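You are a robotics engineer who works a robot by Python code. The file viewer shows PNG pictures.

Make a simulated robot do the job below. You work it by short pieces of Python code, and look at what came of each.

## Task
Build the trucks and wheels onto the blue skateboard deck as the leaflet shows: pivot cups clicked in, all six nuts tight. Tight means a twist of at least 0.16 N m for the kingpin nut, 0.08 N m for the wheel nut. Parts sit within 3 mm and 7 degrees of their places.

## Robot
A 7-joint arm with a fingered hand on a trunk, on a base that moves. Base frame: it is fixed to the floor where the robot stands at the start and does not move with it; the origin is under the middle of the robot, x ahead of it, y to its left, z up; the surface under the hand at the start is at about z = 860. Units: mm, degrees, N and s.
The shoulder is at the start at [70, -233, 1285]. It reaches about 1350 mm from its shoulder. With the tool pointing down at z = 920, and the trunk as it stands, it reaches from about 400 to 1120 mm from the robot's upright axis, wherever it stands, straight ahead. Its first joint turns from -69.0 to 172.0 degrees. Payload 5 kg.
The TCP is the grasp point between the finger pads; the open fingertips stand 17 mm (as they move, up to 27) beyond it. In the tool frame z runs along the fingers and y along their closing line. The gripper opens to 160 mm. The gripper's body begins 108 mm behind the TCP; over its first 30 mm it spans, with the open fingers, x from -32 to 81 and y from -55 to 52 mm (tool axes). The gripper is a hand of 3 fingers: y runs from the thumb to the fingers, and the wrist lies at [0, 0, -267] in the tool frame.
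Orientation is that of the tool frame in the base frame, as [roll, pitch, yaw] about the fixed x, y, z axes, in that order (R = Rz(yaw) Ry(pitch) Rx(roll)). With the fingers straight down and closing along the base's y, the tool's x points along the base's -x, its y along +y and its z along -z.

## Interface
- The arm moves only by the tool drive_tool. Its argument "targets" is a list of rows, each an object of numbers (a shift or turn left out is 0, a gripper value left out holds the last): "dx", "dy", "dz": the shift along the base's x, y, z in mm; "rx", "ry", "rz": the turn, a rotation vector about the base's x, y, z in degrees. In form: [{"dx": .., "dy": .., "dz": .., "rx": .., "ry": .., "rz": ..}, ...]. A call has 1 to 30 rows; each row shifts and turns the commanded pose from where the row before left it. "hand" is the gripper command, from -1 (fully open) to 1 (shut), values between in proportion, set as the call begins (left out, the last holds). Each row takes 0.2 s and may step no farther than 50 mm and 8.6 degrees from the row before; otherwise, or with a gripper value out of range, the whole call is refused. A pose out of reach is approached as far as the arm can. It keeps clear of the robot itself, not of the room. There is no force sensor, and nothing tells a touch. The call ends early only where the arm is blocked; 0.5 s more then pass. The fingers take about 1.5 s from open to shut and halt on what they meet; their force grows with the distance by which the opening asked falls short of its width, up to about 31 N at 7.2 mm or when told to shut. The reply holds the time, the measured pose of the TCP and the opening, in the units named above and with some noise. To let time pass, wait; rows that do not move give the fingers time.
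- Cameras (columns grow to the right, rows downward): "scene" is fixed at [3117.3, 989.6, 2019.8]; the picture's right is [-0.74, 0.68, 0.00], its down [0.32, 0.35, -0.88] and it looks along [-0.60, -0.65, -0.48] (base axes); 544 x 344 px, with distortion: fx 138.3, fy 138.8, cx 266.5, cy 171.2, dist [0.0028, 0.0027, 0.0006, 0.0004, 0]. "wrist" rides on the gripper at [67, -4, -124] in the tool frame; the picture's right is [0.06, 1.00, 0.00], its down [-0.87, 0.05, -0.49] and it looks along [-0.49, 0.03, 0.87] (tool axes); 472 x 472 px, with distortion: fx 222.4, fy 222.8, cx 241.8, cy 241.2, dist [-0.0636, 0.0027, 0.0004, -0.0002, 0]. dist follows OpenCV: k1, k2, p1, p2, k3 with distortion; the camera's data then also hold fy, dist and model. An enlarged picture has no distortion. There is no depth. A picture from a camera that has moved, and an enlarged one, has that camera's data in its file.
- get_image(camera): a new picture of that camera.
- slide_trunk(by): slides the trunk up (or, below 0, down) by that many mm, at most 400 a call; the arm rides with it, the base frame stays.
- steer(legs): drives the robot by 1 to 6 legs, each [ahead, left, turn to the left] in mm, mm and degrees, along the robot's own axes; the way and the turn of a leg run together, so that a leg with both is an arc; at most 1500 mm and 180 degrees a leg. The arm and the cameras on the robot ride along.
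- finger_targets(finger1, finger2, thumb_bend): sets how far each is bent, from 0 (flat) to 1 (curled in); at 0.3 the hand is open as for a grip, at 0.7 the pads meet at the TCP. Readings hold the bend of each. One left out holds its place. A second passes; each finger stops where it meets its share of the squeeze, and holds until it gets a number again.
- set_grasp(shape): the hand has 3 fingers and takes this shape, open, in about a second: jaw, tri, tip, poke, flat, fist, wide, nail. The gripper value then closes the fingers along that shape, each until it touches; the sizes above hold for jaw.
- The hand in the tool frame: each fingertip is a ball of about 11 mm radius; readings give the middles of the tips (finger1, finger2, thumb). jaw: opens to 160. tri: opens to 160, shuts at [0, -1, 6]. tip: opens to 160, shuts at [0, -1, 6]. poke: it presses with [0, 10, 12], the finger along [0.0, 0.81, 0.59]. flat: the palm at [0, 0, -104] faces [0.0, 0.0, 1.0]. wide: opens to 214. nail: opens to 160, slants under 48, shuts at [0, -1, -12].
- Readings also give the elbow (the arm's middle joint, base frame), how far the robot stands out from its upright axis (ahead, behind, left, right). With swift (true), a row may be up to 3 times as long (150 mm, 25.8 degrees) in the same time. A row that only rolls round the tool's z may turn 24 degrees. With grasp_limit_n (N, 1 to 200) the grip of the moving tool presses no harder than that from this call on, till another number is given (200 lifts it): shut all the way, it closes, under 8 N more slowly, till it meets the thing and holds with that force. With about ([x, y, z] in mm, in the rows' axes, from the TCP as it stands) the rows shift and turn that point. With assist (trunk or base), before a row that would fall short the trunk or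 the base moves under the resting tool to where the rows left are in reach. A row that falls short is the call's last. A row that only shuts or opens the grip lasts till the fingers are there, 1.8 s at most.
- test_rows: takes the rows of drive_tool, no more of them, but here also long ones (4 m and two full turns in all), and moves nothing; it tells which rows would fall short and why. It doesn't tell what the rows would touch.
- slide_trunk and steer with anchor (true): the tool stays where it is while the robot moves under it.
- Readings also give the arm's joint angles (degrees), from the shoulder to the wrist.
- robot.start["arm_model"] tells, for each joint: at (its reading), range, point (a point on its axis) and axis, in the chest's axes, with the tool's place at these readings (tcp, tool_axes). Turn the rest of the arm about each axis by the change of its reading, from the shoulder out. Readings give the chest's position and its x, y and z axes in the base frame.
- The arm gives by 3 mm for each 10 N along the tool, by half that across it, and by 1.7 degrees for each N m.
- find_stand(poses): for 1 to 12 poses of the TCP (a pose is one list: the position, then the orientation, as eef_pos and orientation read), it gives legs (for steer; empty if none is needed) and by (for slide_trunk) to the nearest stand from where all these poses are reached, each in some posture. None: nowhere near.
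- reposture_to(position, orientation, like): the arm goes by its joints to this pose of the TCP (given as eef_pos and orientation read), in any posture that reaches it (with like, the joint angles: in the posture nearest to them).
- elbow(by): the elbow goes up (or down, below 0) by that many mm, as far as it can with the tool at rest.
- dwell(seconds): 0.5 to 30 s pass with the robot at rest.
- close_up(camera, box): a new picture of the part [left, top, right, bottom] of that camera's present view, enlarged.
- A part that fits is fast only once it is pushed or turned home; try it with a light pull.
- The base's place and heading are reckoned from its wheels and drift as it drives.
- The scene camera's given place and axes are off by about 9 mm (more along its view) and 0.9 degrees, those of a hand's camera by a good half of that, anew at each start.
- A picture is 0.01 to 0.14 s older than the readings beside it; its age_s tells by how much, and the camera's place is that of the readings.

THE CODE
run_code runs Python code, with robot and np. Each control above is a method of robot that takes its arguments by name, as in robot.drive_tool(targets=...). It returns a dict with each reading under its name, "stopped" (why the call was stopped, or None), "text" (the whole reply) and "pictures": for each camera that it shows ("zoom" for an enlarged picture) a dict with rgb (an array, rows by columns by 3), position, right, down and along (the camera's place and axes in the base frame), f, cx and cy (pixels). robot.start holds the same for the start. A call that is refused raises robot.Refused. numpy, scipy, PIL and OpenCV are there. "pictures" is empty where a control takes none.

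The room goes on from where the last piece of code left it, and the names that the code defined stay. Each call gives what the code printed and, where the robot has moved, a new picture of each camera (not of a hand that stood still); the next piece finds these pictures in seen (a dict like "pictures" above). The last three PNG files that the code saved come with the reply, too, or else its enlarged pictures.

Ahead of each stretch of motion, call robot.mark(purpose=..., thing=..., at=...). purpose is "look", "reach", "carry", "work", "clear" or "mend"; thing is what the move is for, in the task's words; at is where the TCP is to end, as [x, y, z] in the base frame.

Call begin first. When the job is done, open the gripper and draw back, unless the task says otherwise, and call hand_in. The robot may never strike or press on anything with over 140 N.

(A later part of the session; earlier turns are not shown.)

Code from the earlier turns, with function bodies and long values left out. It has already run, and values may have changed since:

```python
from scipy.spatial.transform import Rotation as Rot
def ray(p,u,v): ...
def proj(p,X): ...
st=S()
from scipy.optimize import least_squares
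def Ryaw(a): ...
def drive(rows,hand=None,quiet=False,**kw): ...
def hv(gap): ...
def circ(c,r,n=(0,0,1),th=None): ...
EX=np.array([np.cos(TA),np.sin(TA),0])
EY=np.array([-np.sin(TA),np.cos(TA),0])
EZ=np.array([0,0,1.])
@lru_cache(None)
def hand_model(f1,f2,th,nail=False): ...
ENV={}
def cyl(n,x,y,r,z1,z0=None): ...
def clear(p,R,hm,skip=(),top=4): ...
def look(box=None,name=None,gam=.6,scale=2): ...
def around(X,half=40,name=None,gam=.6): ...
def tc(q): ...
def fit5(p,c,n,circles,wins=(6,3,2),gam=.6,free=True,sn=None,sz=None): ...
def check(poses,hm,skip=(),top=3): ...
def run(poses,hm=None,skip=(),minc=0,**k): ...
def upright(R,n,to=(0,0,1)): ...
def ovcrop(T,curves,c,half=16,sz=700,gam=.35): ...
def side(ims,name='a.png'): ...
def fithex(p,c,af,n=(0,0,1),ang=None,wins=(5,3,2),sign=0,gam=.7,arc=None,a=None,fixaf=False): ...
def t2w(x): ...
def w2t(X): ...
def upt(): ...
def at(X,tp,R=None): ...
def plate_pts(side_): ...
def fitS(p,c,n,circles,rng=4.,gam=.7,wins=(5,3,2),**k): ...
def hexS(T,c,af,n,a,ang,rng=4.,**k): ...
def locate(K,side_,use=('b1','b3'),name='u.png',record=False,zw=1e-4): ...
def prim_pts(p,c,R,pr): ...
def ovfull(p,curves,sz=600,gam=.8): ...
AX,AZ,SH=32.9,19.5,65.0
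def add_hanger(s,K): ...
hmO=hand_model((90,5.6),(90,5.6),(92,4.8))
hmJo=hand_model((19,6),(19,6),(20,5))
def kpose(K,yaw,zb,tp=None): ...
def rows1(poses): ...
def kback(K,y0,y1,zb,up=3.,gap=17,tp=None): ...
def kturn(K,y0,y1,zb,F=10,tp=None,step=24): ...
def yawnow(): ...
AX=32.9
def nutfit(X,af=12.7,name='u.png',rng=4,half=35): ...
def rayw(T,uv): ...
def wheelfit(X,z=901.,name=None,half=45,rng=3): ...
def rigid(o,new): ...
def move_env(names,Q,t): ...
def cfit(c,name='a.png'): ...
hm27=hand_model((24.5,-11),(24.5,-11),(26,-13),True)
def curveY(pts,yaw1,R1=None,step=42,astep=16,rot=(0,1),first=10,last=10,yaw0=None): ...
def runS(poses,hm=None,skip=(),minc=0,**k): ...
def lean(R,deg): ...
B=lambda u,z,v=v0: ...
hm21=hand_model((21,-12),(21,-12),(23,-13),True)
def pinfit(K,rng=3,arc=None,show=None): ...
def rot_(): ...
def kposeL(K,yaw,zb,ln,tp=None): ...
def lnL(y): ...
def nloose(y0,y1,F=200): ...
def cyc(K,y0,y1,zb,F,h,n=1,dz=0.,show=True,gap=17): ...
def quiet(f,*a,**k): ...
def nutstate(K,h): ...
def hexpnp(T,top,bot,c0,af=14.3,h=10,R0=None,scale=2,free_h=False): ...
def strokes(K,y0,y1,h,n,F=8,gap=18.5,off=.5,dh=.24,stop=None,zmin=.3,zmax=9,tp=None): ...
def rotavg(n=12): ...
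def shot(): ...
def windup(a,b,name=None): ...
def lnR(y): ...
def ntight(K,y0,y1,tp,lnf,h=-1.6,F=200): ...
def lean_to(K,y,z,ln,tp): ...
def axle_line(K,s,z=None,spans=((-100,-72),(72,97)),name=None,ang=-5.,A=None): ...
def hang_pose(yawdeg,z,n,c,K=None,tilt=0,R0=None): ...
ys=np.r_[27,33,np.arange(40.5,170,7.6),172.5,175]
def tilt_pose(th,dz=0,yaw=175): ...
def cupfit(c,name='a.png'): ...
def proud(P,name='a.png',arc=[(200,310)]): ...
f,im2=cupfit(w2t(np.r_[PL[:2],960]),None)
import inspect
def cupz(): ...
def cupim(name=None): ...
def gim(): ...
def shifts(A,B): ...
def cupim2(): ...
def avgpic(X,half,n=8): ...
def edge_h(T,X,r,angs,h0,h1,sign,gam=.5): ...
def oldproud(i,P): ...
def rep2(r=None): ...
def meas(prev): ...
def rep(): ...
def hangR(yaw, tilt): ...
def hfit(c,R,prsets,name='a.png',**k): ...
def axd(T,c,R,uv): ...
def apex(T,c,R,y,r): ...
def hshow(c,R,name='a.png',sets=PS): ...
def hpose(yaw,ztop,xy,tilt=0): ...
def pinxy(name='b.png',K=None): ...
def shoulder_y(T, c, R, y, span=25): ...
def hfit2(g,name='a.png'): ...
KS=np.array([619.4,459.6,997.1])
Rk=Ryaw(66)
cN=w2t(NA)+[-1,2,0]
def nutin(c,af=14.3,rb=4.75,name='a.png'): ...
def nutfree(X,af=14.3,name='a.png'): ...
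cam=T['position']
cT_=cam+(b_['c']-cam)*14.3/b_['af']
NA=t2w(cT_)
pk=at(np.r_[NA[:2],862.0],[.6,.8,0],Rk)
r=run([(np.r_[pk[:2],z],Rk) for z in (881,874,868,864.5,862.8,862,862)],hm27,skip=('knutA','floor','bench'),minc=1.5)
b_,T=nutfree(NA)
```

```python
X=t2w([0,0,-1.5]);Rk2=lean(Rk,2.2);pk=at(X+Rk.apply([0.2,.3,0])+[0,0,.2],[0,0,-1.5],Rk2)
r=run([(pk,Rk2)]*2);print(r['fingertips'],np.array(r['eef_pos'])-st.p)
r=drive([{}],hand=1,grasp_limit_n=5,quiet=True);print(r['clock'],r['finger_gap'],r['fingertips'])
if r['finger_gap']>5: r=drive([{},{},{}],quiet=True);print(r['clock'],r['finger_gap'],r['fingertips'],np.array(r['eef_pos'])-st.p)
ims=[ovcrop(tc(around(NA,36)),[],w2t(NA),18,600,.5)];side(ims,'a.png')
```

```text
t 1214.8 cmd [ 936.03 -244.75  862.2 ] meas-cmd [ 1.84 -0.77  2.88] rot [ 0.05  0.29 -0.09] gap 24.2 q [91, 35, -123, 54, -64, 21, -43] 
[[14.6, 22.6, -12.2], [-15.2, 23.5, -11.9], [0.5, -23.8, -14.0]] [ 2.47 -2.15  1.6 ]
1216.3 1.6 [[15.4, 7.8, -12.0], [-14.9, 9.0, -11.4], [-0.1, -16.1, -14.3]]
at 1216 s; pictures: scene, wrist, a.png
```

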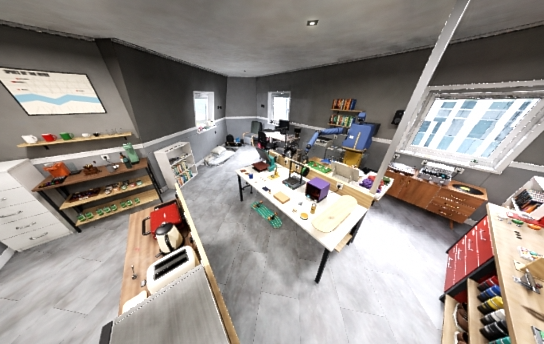

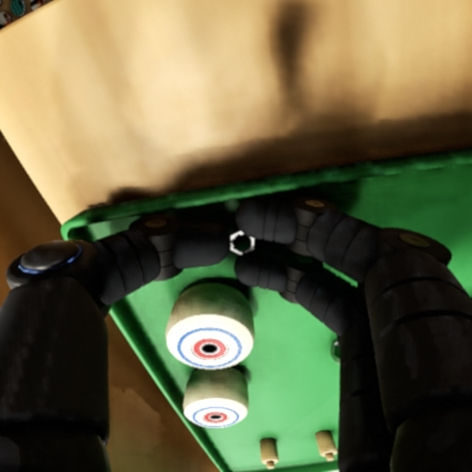

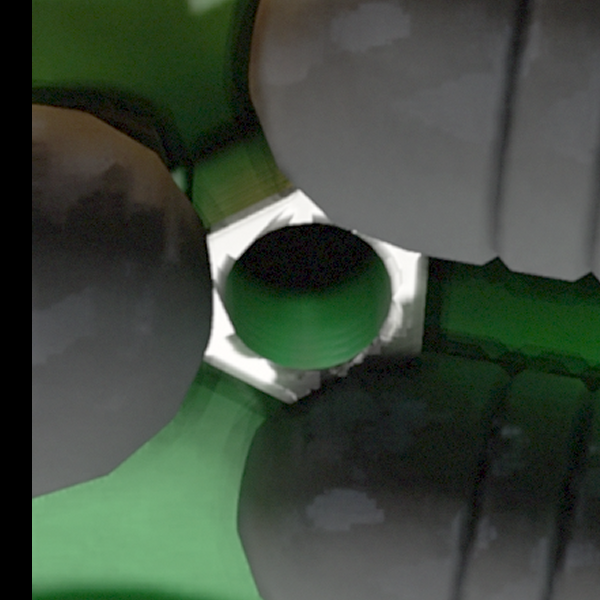

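```python
robot.mark(purpose='carry',thing='kingpin nut',at=(KS+[0,0,-4]).tolist())
cN=np.array([0.5,1.2,-11.5])
r=run([(st.p+[0,0,d],Rk2) for d in (5,13,21,29)]);print(r['fingertips'])
f,T=nutin(cN)
```

```text
t 1217.6 cmd [ 936.03 -244.75  891.2 ] meas-cmd [ 1.86 -0.15  0.85] rot [ 0.12  0.34 -0.2 ] gap 0.0 q [93, 36, -123, 56, -66, 20, -43] 
[[15.4, 7.8, -12.0], [-14.7, 7.9, -11.5], [0.2, -15.5, -12.6]]
bore [ -0.75   2.15 -11.5 ] 0.75
at 1218 s; pictures: scene, wrist, a.png
```

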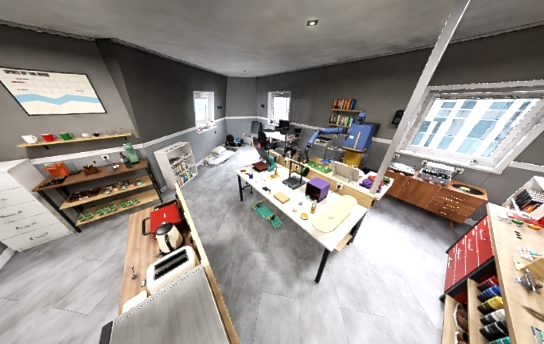

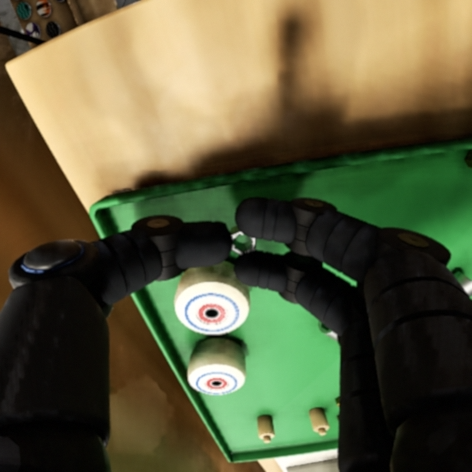

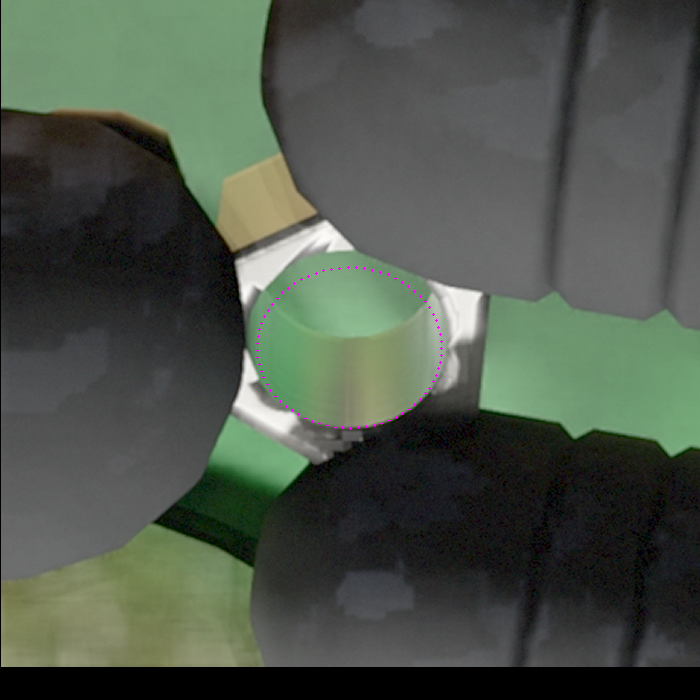

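```python
f=fitS(T,f['c'],[0,0,-1],[(5.25,0,None,0)],free=False,rng=1.5,gam=.6,sz=.02);print(f['c'],f['res']);cN=f['c']
nN=Rk2.inv().apply([0,0,1.])
hmK=hand_model((8,-12),(8,-11.5),(15.5,-12.6),True)
for y in (85,95,105,115,125):
    R_=upright(Ryaw(y),nN);print(y,clear(at(np.r_[KS[:2],1002.5],cN,R_),R_,hmK,('kingL',),2),clear(at(np.r_[KS[:2],1002.5],cN,R_),R_,hm21,('kingL',),2))
Rp_=upright(Ryaw(105),nN);pe=at(np.r_[KS[:2],997.1+10+13],cN,Rp_)
robot.mark(purpose='carry',thing='kingpin nut',at=(pe-[0,0,17]).tolist())
p0=st.p.copy()
poses=curveY([p0+[-4,6,45],np.array([860,-90,1000.]),np.array([700,300,1045.]),pe+[2,-16,18],pe],105,Rp_,rot=(.05,.9),astep=8.4,step=44,last=9)
print(len(poses),check(poses,hmK,skip=('knutA',)))
```

```text
[ -0.2    2.08 -11.5 ] 0.4368895355613984
85 [(-0.3, 'hbodyL', 'f22'), (1.7, 'hmidL', 'f22')] [(0.3, 'hbodyL', 'f22'), (2.3, 'hmidL', 'f22')]
95 [(0.8, 'hbodyL', 'f22'), (2.8, 'hmidL', 'f22')] [(3.3, 'hbodyL', 'f22'), (5.3, 'hmidL', 'f22')]
105 [(2.3, 'hbodyL', 'f22'), (4.3, 'hmidL', 'f22')] [(3.9, 'hmidL', 'th1'), (4.1, 'hbodyL', 'th2')]
115 [(-0.1, 'hbodyL', 'th1'), (0.2, 'hmidL', 'th1')] [(-0.8, 'hbodyL', 'th2'), (-0.3, 'hmidL', 'th1')]
125 [(-3.8, 'hbodyL', 'th1'), (-2.3, 'hmidL', 'th1')] [(-4.4, 'hbodyL', 'th2'), (-2.4, 'hmidL', 'th2')]
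22 [(11.8, 'wheelC', 'f22', 0), (13.8, 'hbodyL', 'f22', 21), (14.8, 'kingL', 'f22', 21)]
at 1218 s; pictures: none, as the robot has not moved
```

```python
Rp_=upright(Ryaw(103),nN);pe=at(np.r_[KS[:2],997.1+10+13],cN,Rp_)
poses=curveY([p0+[-4,6,45],np.array([860,-90,1000.]),np.array([700,300,1045.]),pe+[2,-16,18],pe],103,Rp_,rot=(.05,.9),astep=8.4,step=44,last=9)
r=run(poses,hmK,skip=('knutA',),minc=3);print(r['fingertips'])
ENV.pop('knutA')
q=around(t2w([0,0,0]),48);T=tc(q)
f=fitS(T,cN,[0,0,-1],[(5.25,0,None,0)],free=False,rng=2,gam=.6,sz=.02);print(f['c'],t2w(f['c']),f['res'])
K2=locate(KS,'L',use=('b0','b1','b2','b3'),name='u.png') if False else None
side([ovcrop(T,f['curves']+[proj(T,circ(w2t(KS),4.76,upt())),proj(T,circ(w2t(KS-[0,0,11.7]),13.45,upt()))],np.array([0,0,0.]),28,900,.6)],'a.png')
print(plate_pts('L'))
```

```text
clear [(11.8, 'wheelC', 'f22', 0), (13.6, 'hbodyL', 'f22', 21), (14.8, 'kingL', 'f22', 21)] 22
t 1223.0 cmd [ 621.04  459.77 1008.53] meas-cmd [ 0.33 -1.23  0.49] rot [-0.19  0.25 -0.13] gap 0.0 q [101, 0, -109, 99, -70, 10, -4] 
[[14.4, 7.0, -11.3], [-14.7, 7.9, -11.5], [0.2, -15.4, -13.7]]
[ -0.25   1.88 -11.5 ] [ 619.59  459.69 1020.09] 1.0232036945802838
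{'b1': array([-21.67, -10.15, -52.9 ]), 'b3': array([ 19.58, -13.76, -52.9 ]), 'b2': array([-16.58,  48.03, -52.9 ]), 'b4': array([ 24.67,  44.42, -52.9 ]), 'piv': array([  3.59,  41.04, -42.2 ])}
at 1223 s; pictures: scene, wrist, a.png
```

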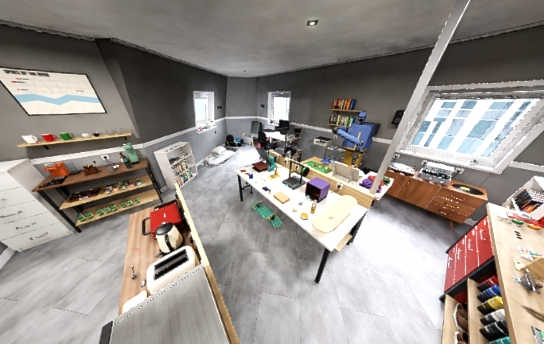

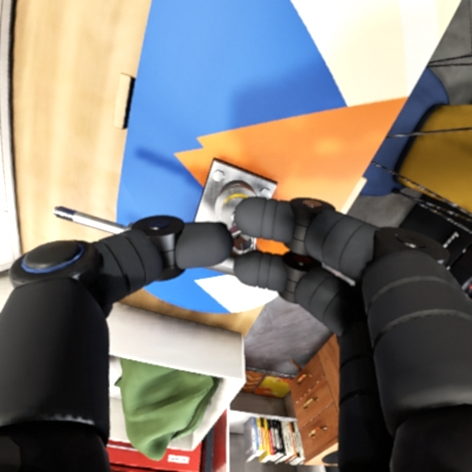

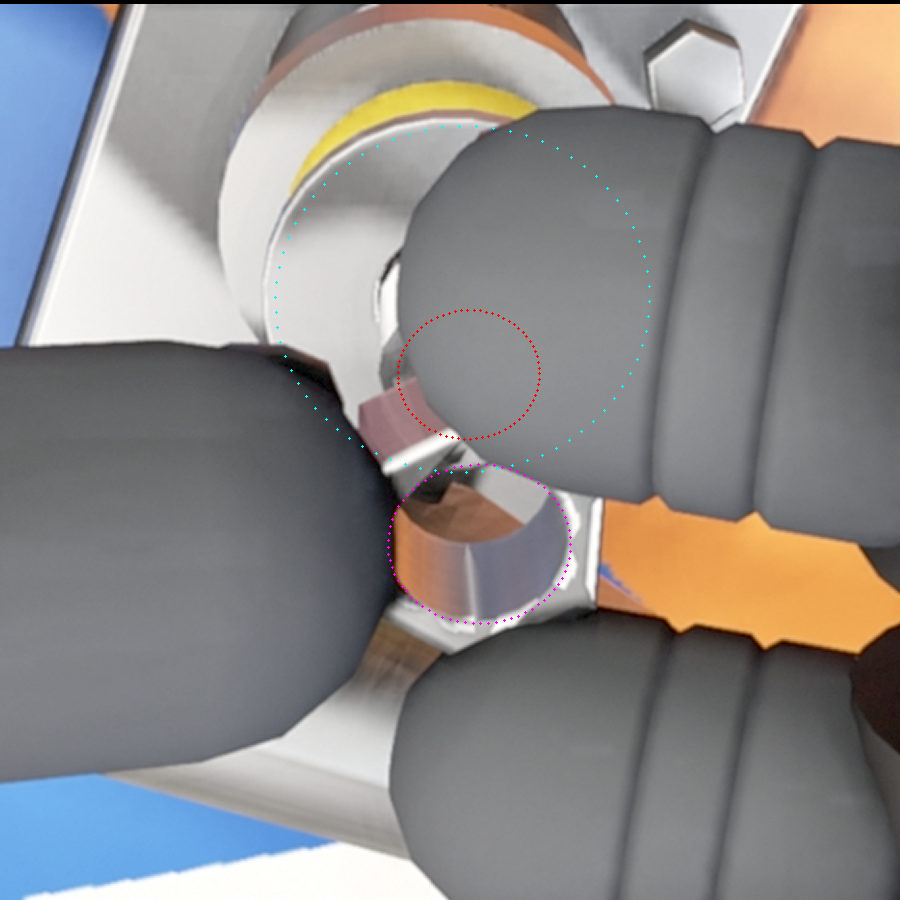

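```python
K2=locate(KS,'L',name='u.png')
wf=fit5(T,w2t(KS-[0,0,11.7]),upt(),[(13.45,0,[(150,275)],0)],free=False,wins=(12,6,3),sz=.02);print('washer',t2w(wf['c']),wf['res'])
pf=fit5(T,w2t(KS-[0,0,1.5])+[0,-1.1,0],upt(),[(4.76,0,[(165,200)],0)],free=False,wins=(5,3),sz=.02);print('pin',t2w(pf['c']),pf['c'])
print(w2t(K2),w2t(KS),wf['c'])
side([ovcrop(T,wf['curves']+pf['curves'],wf['c'],18,800,.7)],'a.png')
```

```text
b1 39 25.2 ; b3 41 25.3 ; kingpin top [621.07 460.16 996.83] [0.28, 0.28]
washer [620.42 459.21 985.4 ] 0.19564975201875295
pin [620.56 460.16 995.56] [-0.49 -0.11 12.98]
[-0.37 -0.56 11.69] [-0.2   1.2  11.49] [ 0.41 -0.15 23.14]
at 1223 s; pictures: u.png, a.png
```

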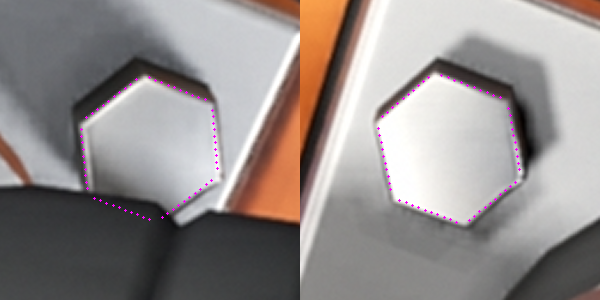

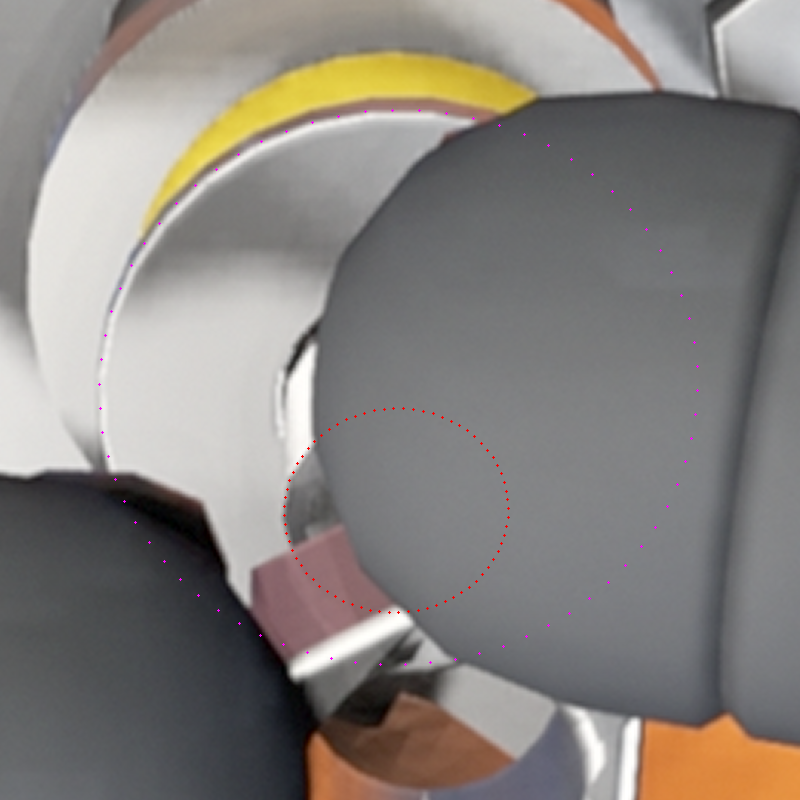

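```python
KS=np.array([620.6,460.0,997.1]);cN=np.array([-.25,1.9,-11.5])
for n in ('hbodyL','hmidL','haxleL','hringL'): ENV.pop(n)
add_hanger('L',KS);cyl('stackL',*KS[:2],13.5,985.4,940);cyl('kingL',*KS[:2],4.8,997.1,940)
poses=[(at(np.r_[KS[:2],z],cN,Rp_),Rp_) for z in (1016,1012,1009,1007,1005.2,1003.5,1002.3)]
r=run(poses,hmK,skip=('kingL',),minc=.5);print(r['fingertips'],np.array(r['eef_pos'])-st.p)
q=around(t2w(cN),34);T=tc(q);side([ovcrop(T,[proj(T,circ(cN,5.25,nN)),proj(T,circ(w2t(KS),3.7,upt()))],cN,18,800,.6)],'a.png')
```

```text
clear [(2.0, 'hbodyL', 'f22', 6), (4.0, 'hmidL', 'f22', 6), (6.3, 'stackL', 'f22', 6)] 7
t 1224.8 cmd [622.08 460.08 990.74] meas-cmd [ 0.61 -0.78  1.03] rot [-0.21  0.15 -0.13] gap 0.0 q [100, -1, -110, 99, -70, 9, -4] 
[[14.4, 7.0, -11.3], [-14.5, 7.7, -11.1], [1.0, -14.0, -14.0]] [ 1.42 -1.88 -1.24]
at 1225 s; pictures: scene, wrist, a.png
```

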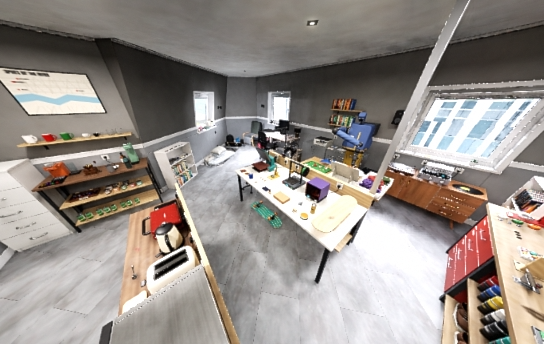

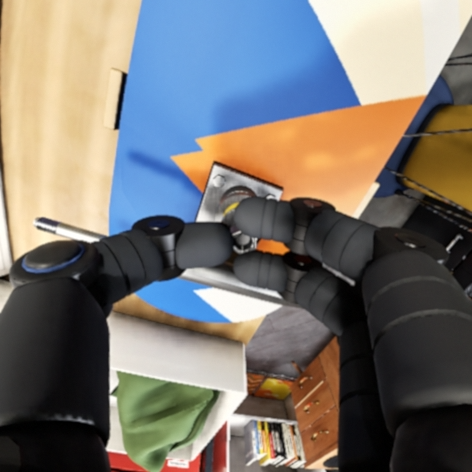

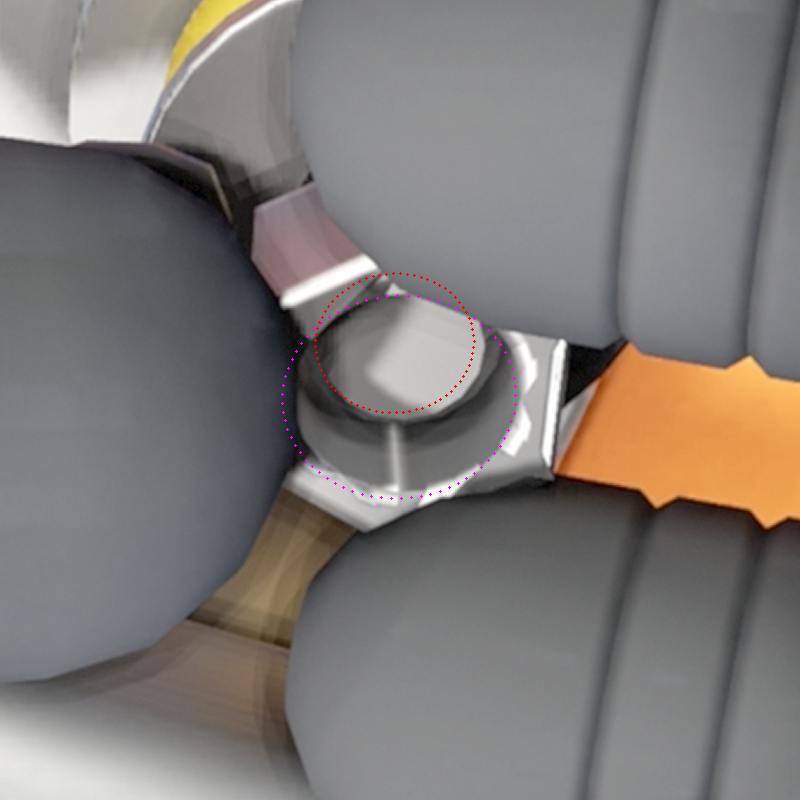

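```python
robot.mark(purpose='work',thing='kingpin nut',at=kpose(KS,160,4.8)[0].tolist())
r=drive([{}],hand=hv(16),grasp_limit_n=10,quiet=True);print(r['clock'],r['fingertips'])
im,h,w,m=nutstate(KS,4.3);print(h,w,m)
p0=st.p.copy();pe,Re=kpose(KS,160,4.8)
poses=curveY([p0+[0,0,14],pe+[0,0,34]],140,Ryaw(140),rot=(.25,1),astep=16,first=8)
r=runS(poses,hm21,skip=('kingL',),minc=.5)
r=robot.set_grasp(shape='jaw');st.last=r
ys=np.linspace(140,160,9)[1:];poses=[(kpose(KS,y,z)[0],Ryaw(y)) for y,z in zip(ys,(38,37,35.5,33.5,31,28.5,26,24))]
r=run(poses,hmO,skip=(),minc=0,hand=hv(18.5),grasp_limit_n=30);print(r['fingertips'])
K2=pinfit(KS,2.5);im2,h,w,m=nutstate(KS,4.3);print(h,w,m);side([im,im2],'a.png')
```

```text
1225.8 [[15.3, 18.8, -12.2], [-15.6, 18.0, -11.4], [-0.2, -21.3, -12.7]]
4.14 12.799999999999997 (np.float64(4.14), np.float64(29.8), np.int64(31), 44)
clear [(7.4, 'hbodyL', 'th2', 0), (8.1, 'hmidL', 'th1', 0), (12.1, 'haxleL', 'th1', 0)] 26
Traceback (most recent call last):
  File "code528", line 6, in <module>
    r=runS(poses,hm21,skip=('kingL',),minc=.5)
  File "code363", line 18, in runS
    if not t.startswith('every row'): raise Exception(t)
                                      ^^^^^^^^^^^^^^^^^^
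Exception: would fall short: row 14, 15, 16, 17, 18, 19, 20, 21, 22, 23, 24 (row 14: the arm would meet the robot's body; short by 1.0 mm and 17.0 degrees; another posture of the arm reaches the last pose; with assist the robot looks for a place from which the rows are in reach)
fingertips at the last pose, as now bent (base frame): [[628.0, 431.0, 1052.0], [605.0, 450.0, 1052.0], [642.0, 471.0, 1053.0]]
at 1226 s; pictures: scene, wrist, 3753_zoom.png
```

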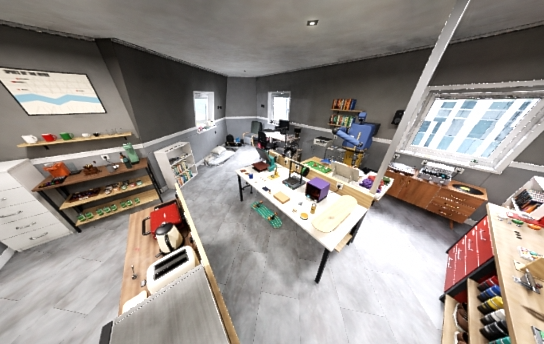

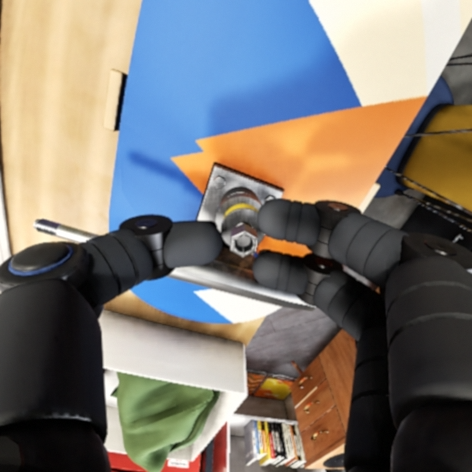

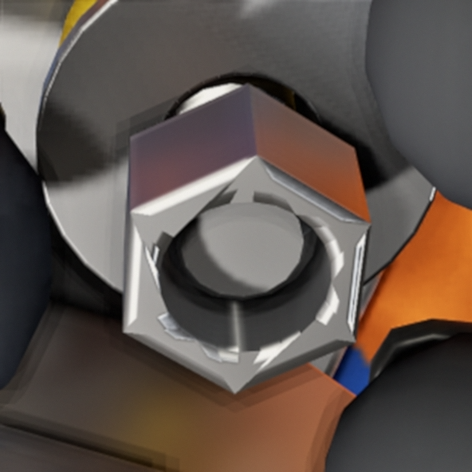

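```python
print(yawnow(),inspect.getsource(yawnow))
poses=curveY([p0+[0,0,14],pe+[0,0,34]],140,Ryaw(140),rot=(.25,1),astep=16,first=8,yaw0=yawnow()%360)
print(len(poses));assert len(poses)<8
r=runS(poses,hm21,skip=('kingL',),minc=.5)
r=robot.set_grasp(shape='jaw');st.last=r
ys=np.linspace(140,160,9)[1:];poses=[(kpose(KS,y,z)[0],Ryaw(y)) for y,z in zip(ys,(38,37,35.5,33.5,31,28.5,26,24))]
r=run(poses,hmO,skip=(),minc=0,hand=hv(18.5),grasp_limit_n=30);print(r['fingertips'])
K2=pinfit(KS,2.5);im2,h,w,m=nutstate(KS,4.3);print(h,w,m);side([im,im2],'a.png')
```

```text
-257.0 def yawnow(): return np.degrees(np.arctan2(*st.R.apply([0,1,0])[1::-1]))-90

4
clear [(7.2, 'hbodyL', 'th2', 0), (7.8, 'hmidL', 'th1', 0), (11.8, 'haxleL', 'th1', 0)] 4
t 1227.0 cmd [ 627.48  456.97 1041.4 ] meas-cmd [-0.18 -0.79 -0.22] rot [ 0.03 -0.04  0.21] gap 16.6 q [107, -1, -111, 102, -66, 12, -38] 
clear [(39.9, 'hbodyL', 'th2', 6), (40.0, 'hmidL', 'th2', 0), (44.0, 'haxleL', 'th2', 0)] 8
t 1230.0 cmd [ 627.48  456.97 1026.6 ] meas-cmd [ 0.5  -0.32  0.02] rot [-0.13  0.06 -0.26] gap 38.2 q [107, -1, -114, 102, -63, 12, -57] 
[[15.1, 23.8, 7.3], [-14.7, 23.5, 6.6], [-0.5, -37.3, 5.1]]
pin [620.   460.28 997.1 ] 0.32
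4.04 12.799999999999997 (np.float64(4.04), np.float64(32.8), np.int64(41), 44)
at 1230 s; pictures: scene, wrist, a.png
```

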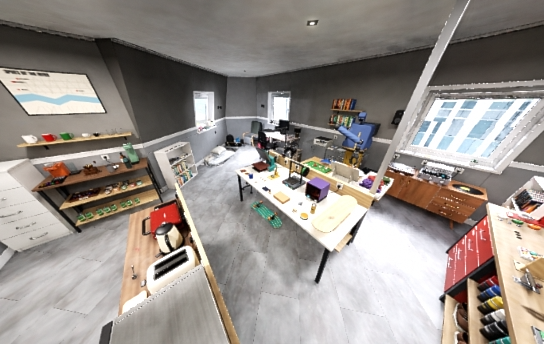

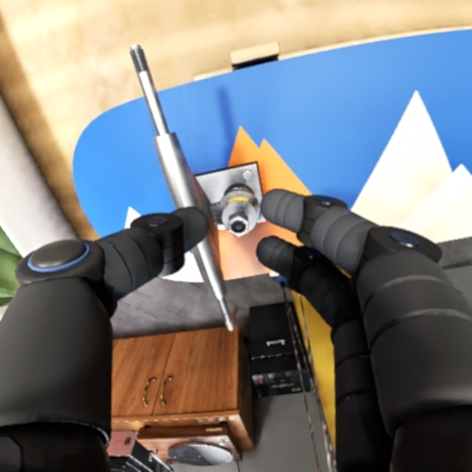

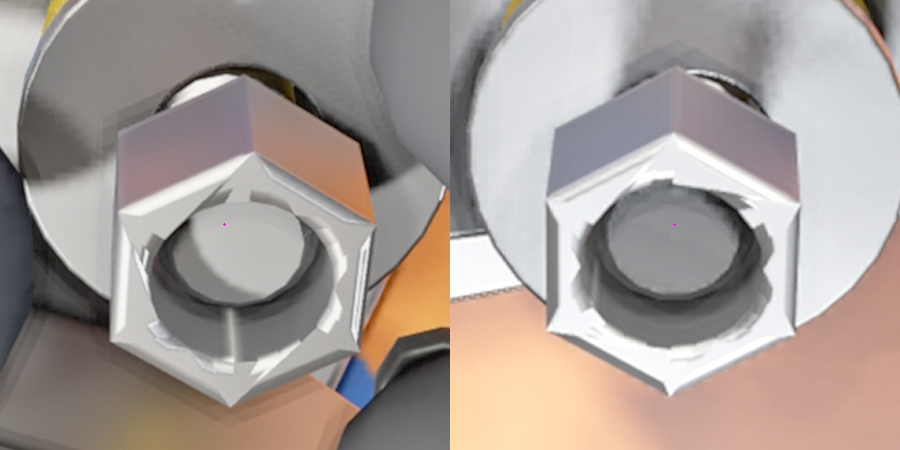

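```python
KS=np.array([620.2,460.1,997.1])
r=run([kpose(KS,160,z) for z in (22,20,18.5)]);print(r['fingertips'])
assert r['fingertips'][2][1]>-22.5
r=run([kpose(KS,160,z) for z in (13,8.5,5.5,4.4)],hmJo,skip=('kingL',),minc=-1)
ys=np.linspace(160,54,6)[1:]
r=drive([dict(dz=0)]+rows1([kpose(KS,y_,z) for y_,z in zip(ys,(4.0,3.6,3.3,3.1,3.0))]),hand=1,grasp_limit_n=10,swift=True,quiet=True);look();print(r['clock'],r['fingertips'],st.m-st.p,rot_())
kback(KS,54,160,4.2,gap=18.5)
K2=pinfit(KS,2.5);im,h,w,m=nutstate(K2,4.);print(h,w,m)
KS,h=strokes(KS,160,54,h,3,F=10,off=.3,dh=-.23)
```

```text
t 1231.2 cmd [ 627.08  457.07 1021.1 ] meas-cmd [ 1.45 -0.01  0.13] rot [-0.05  0.13 -0.3 ] gap 18.8 q [107, -2, -114, 102, -63, 12, -58] 
[[15.3, 18.8, 5.3], [-15.1, 18.9, 6.4], [-0.4, -20.3, 4.9]]
clear [(-3.0, 'hbodyL', 'th2', 3), (-1.0, 'hmidL', 'th2', 3), (3.0, 'haxleL', 'th2', 3)] 4
Traceback (most recent call last):
  File "code530", line 4, in <module>
    r=run([kpose(KS,160,z) for z in (13,8.5,5.5,4.4)],hmJo,skip=('kingL',),minc=-1)
  File "code42", line 36, in run
    if c[0][0]<minc: raise Exception('too close')
                     ^^^^^^^^^^^^^^^^^^^^^^^^^^^^
Exception: too close
at 1231 s; pictures: scene, wrist
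```

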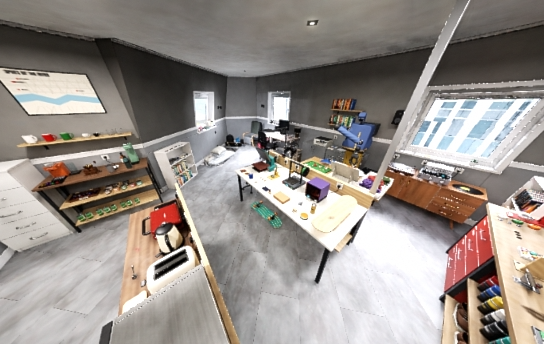

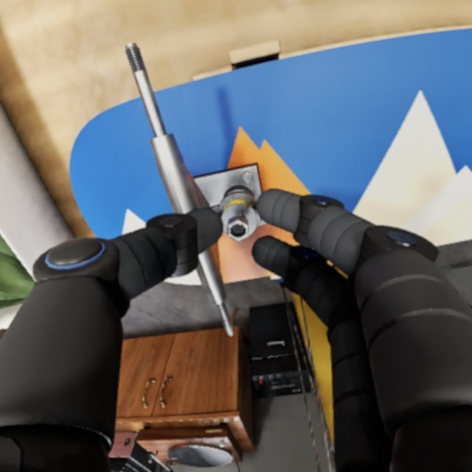

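```python
r=run([kpose(KS,y,z) for y,z in ((157,13),(155,8.5),(154,5.5),(154,4.4))],hmJo,skip=('kingL',),minc=-2.2)
ys=np.linspace(154,54,6)[1:]
r=drive([dict(dz=0)]+rows1([kpose(KS,y_,z) for y_,z in zip(ys,(4.0,3.6,3.3,3.1,3.0))]),hand=1,grasp_limit_n=10,swift=True,quiet=True);look();print(r['clock'],r['fingertips'],st.m-st.p,rot_())
kback(KS,54,154,4.2,gap=18.5)
K2=pinfit(KS,2.5);im,h,w,m=nutstate(K2,4.);print(h,w,m)
KS,h=strokes(KS,154,54,h,3,F=10,off=.3,dh=-.23)
```

```text
clear [(-1.9, 'hbodyL', 'th2', 3), (0.1, 'hmidL', 'th2', 3), (4.1, 'haxleL', 'th2', 3)] 4
t 1232.4 cmd [ 626.72  456.36 1007.  ] meas-cmd [ 0.63 -0.55  0.31] rot [-0.19 -0.01 -0.08] gap 18.9 q [106, -2, -115, 101, -63, 10, -52] 
1234.5 [[14.4, 2.4, 2.8], [-15.1, 14.0, 6.6], [-0.5, -14.9, 3.2]] [ 2.2  -2.64  0.63] [ 0.22  0.3  -0.17]
pin [619.34 460.59 997.1 ] 0.35
4.07 0.3000000000000007 (np.float64(4.07), np.float64(26.3), np.int64(37), 40)
t 1242 tips [4, 13, -14] dz -0.1 rz -0.37 top 3.74 flats 57  [23, 48] [620.2 460. ]
t 1246 tips [4, 13, -14] dz -1.0 rz -0.15 top 3.42 flats 53 d 4 [38, 43] [619.7 460.6]
t 1251 tips [5, 13, -13] dz 0.5 rz -0.60 top 3.25 flats 2 d -9 [34, 51] [620.  460.1]
at 1251 s; pictures: scene, wrist, a.png
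```

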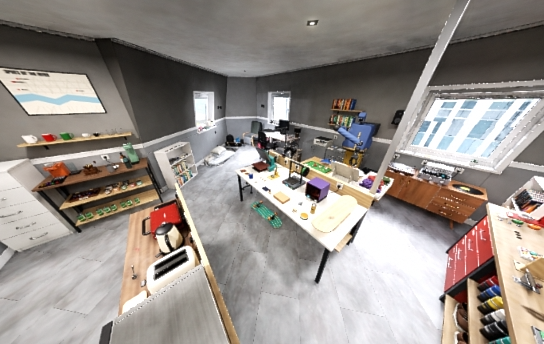

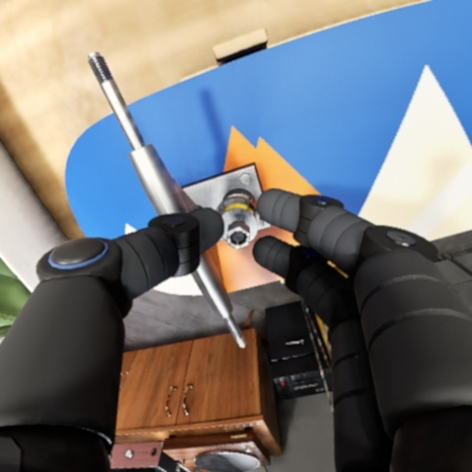

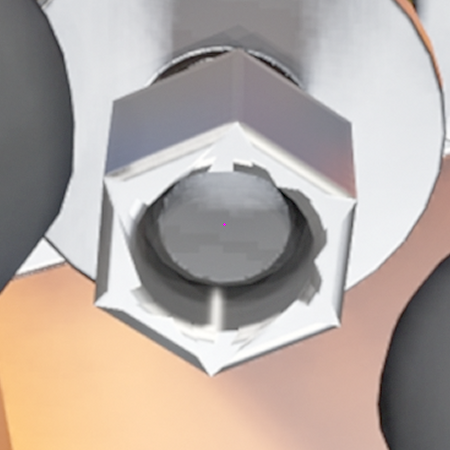

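```python
robot.mark(purpose='work',thing='kingpin nut',at=kpose(KS,54,1.2)[0].tolist())
KS,h=strokes(KS,154,54,h,9,F=10,off=.4,dh=-.24)
```

```text
t 1256 tips [4, 13, -14] dz 0.1 rz -0.30 top 2.96 flats 57  [37, 44] [619.5 459.9]
t 1260 tips [4, 14, -14] dz 0.5 rz -0.48 top 2.84 flats 58 d -1 [24, 53] [619.8 460.5]
t 1265 tips [4, 13, -14] dz -0.8 rz -0.54 top 2.82 flats 55 d 3 [32, 59] [619.6 460.4]
t 1270 tips [3, 14, -14] dz -0.4 rz -0.63 top 2.35 flats 54 d 1 [37, 60] [619.2 460.4]
t 1274 tips [4, 14, -14] dz 0.8 rz -0.52 top 2.47 flats 55 d -1 [35, 59] [620.1 460.5]
t 1279 tips [4, 14, -14] dz 1.3 rz -0.58 top 1.72 flats 55 d -0 [40, 59] [619.8 460.4]
t 1284 tips [3, 14, -14] dz 1.2 rz -0.78 top 2.04 flats 54 d 1 [30, 57] [619.7 460.8]
t 1289 tips [4, 15, -13] dz 0.7 rz -0.62 top 1.76 flats 3 d -8 [29, 71] [619.4 460.7]
t 1294 tips [3, 15, -13] dz 1.0 rz -0.49 top 1.48 flats 1 d 2 [26, 70] [618.4 460.9]
at 1294 s; pictures: scene, wrist, a.png
```

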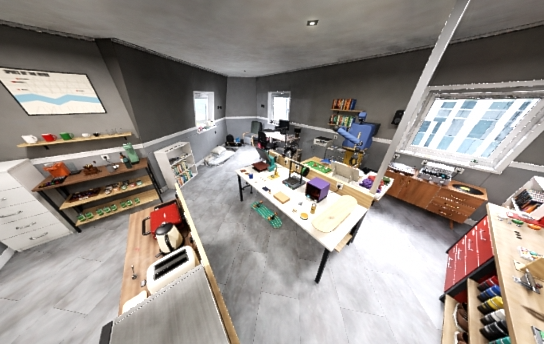

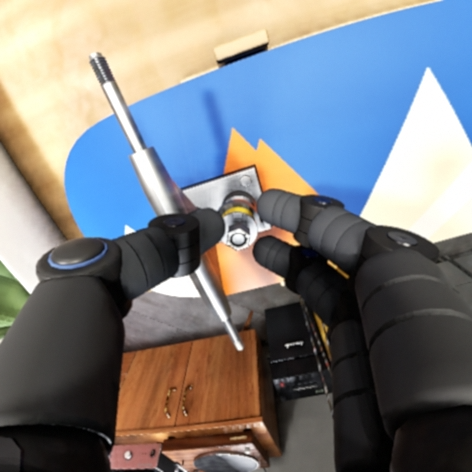

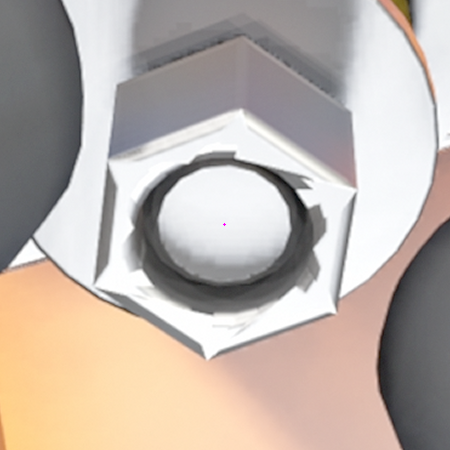

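```python
KS,h=strokes(KS,154,54,h,3,F=18,off=.0,dh=-.3)
```

```text
t 1298 tips [2, 15, -10] dz 1.1 rz -0.56 top 1.28 flats 52  [43, 70] [619.1 460.9]
t 1303 tips [1, 14, -13] dz 1.1 rz -0.68 top 1.0 flats 0 d -8 [43, 71] [618.5 461. ]
t 1308 tips [0, 14, -14] dz 0.1 rz -0.45 top 0.72 flats 52 d 8 [42, 72] [618.4 460.7]
at 1308 s; pictures: scene, wrist, a.png
```

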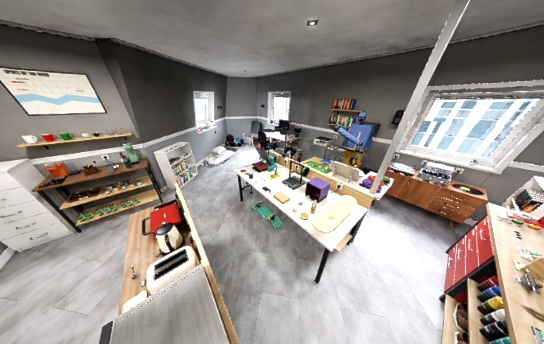

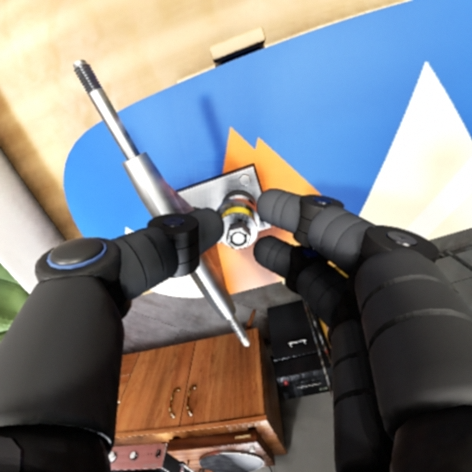

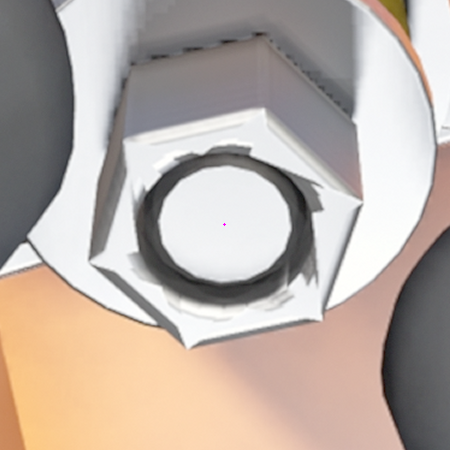

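```python
def tipfind(X,d,name=None,half=22):
    q=around(X,half);T=tc(q);return T
Rh0=Rot.from_matrix(np.c_[EY,-EX,EZ]);c0=np.r_[KS[:2],973.1]
K2=pinfit(KS,2.5);c0=np.r_[K2[:2],973.1]
ims=[];TT=[]
for y in (-88,88):
    X=c0+Rh0.apply([AX,y,AZ]);T=tc(around(X,45));TT.append(T)
    cv=[prim_pts(T,w2t(c0),st.R.inv()*Rh0,pr)[0] for pr in [('y',(AX,np.sign(y)*65,AZ),(AX,np.sign(y)*111,AZ),4.0,(1,-1),0),('c',(AX,np.sign(y)*65,AZ),(0,1,0),7.1,0,359,0)]]
    ims.append(ovfull(T,cv))
T=tc(around(c0,40));ims.append(ovfull(T,[proj(T,circ(w2t(c0),16.5,upt()))]));TT.append(T)
side(ims,'a.png')
```

```text
pin [618.4  460.72 997.1 ] 0.26
at 1308 s; pictures: a.png
```

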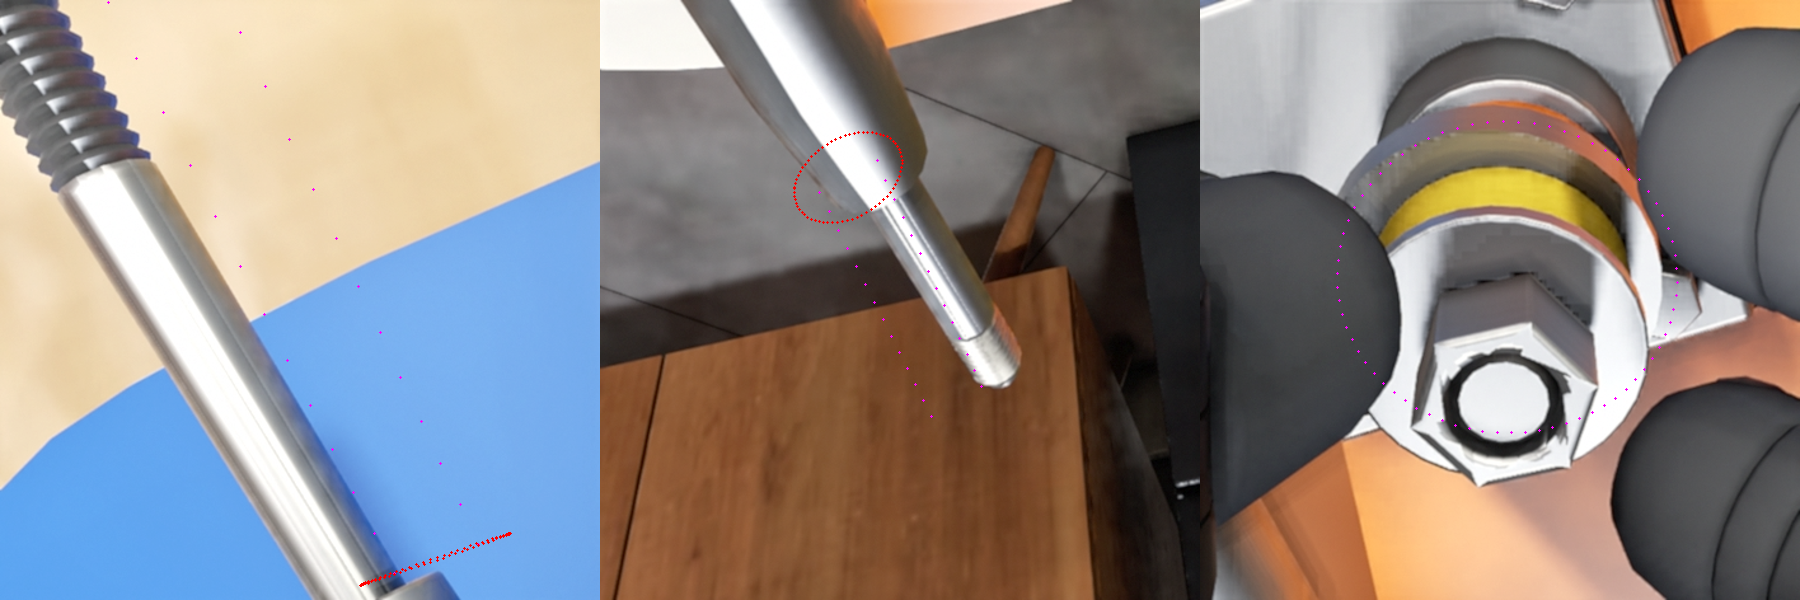

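```python
k=472/600
E1=[((62,192),(149,160)),((290,560),(385,545))];E2=[((879-600,212),(917-600,188)),((957-600,340),(994-600,312))]
cT=w2t(c0);RT=st.R.inv()*Rh0
def f(v):
    c=cT+v[:3];R=Rot.from_rotvec(np.radians(v[3:]))*RT;out=[]
    for T_,E in ((TT[0],E1),(TT[1],E2)):
        for a,b in E:
            da,db=axd(T_,c,R,np.array(a)*k),axd(T_,c,R,np.array(b)*k);out+=[(da+db)/2*3]
    out+=list((apex(TT[0],c,R,-99.5,4)/k-[106,168])/10)+list((apex(TT[1],c,R,65,7.1)/k-[296,203])/8)
    n=R.apply([0,0,1])
    for e in ((1503-1200,131),(1400-1200,162),(1600-1200,168),(1660-1200,270)):
        o,d=ray(TT[2],*(np.array(e)*k));X=o+d*((c-o)@n)/(d@n);out.append((np.linalg.norm(X-c)-16.5)*3)
    return np.r_[out,v[:2]*.1,v[2]*2,v[3:5]*.3,v[5]*.02]
s=least_squares(f,np.zeros(6));c1=cT+s.x[:3];R1=Rot.from_rotvec(np.radians(s.x[3:]))*RT;print(s.x,s.fun[:12])
Rw=st.R*R1;print('ring',t2w(c1),'rel pin (EX,EY)',(t2w(c1)-c0)@EX,(t2w(c1)-c0)@EY,'rpy',Rw.as_euler('xyz',degrees=True),'pivot',t2w(c1+R1.apply([40.5,0,-20])))
pp=plate_pts('L');ims=[]
for n in ('b1','b3','b2','b4'):
    q=around(K2+pp[n],22);T=tc(q)
    try:
        g=hexS(T,w2t(K2+pp[n]),7.9,upt(),st.R.inv().apply([1,0,0]),25,wins=(4,2,1.5),fixaf=True);print(n,g['sc'],round(g['ang'],1),t2w(g['c'])-(K2+pp[n]));ims.append(ovcrop(T,g['curves'],g['c'],9,300,1))
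    except Exception as e: print(n,e)
side(ims,'a.png')
```

```text
[-0.77 -1.54 -0.35  2.91  3.47 -3.31] [-0.39 -0.17 -0.13 -0.07  0.1   0.65  0.44 -0.17  0.85 -1.14  0.03  0.15]
ring [618.38 462.44 973.45] rel pin (EX,EY) -0.16607173349821683 1.7111489100257895 rpy [-4.32 -1.35 88.36] pivot [621.06 503.33 954.46]
b1 25 25.3 [ 0.49 -0.7   0.  ]
b3 40 26.9 [0.67 0.81 0.  ]
b2 14 28.2 [4.94 1.52 0.  ]
b4 16 24.1 [-1.62 -2.26  0.  ]
at 1308 s; pictures: a.png
```

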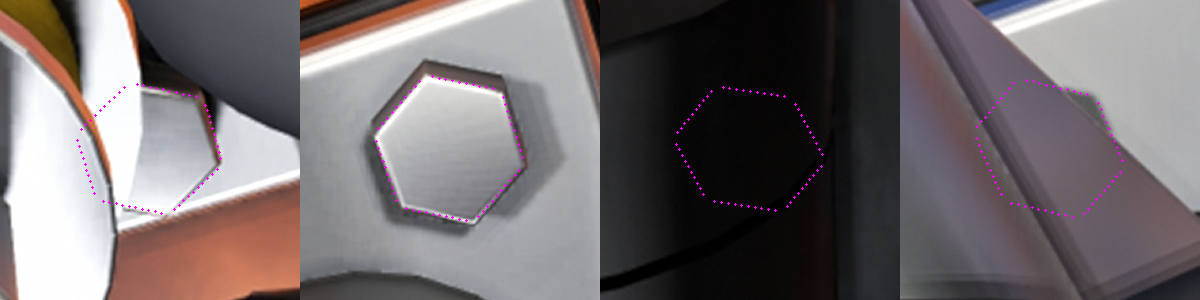

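```python
KS=np.array([618.6,460.6,997.1])
r=kturn(KS,154,56,1.0,F=12)
r=drive([dict(dz=0)]+rows1([kpose(KS,y,z) for y,z in ((78,5),(100,8),(104,8))]),hand=hv(18.5),swift=True,quiet=True)
K2=pinfit(KS,2.5);im,h,w,m=nutstate(K2,.5);print(h,w,m)
c0=np.r_[K2[:2],973.1];ims=[];TT=[]
for y in (-88,88):
    X=c0+Rh0.apply([AX,y,AZ]);T=tc(around(X,48));TT.append(T)
    cv=[prim_pts(T,w2t(c0),st.R.inv()*Rh0,pr)[0] for pr in [('y',(AX,np.sign(y)*65,AZ),(AX,np.sign(y)*111,AZ),4.0,(1,-1),0),('c',(AX,np.sign(y)*65,AZ),(0,1,0),7.1,0,359,0)]]
    ims.append(ovfull(T,cv))
T=tc(around(c0,40));ims.append(ovfull(T,[proj(T,circ(w2t(c0),16.5,upt()))]));TT.append(T)
side(ims,'a.png')
```

```text
t 1310.0 [[14.1, 4.4, 3.0], [-14.7, 13.9, 7.8], [0.0, -8.4, 3.2]] [ 2.6 -2.9  1.6] [ 0.21  0.49 -0.34] 
pin [618.44 460.72 997.1 ] 0.24
0.51 50.50000000000003 (np.float64(0.51), np.float64(6.5), np.int64(44), 72)
at 1312 s; pictures: scene, wrist, a.png
```

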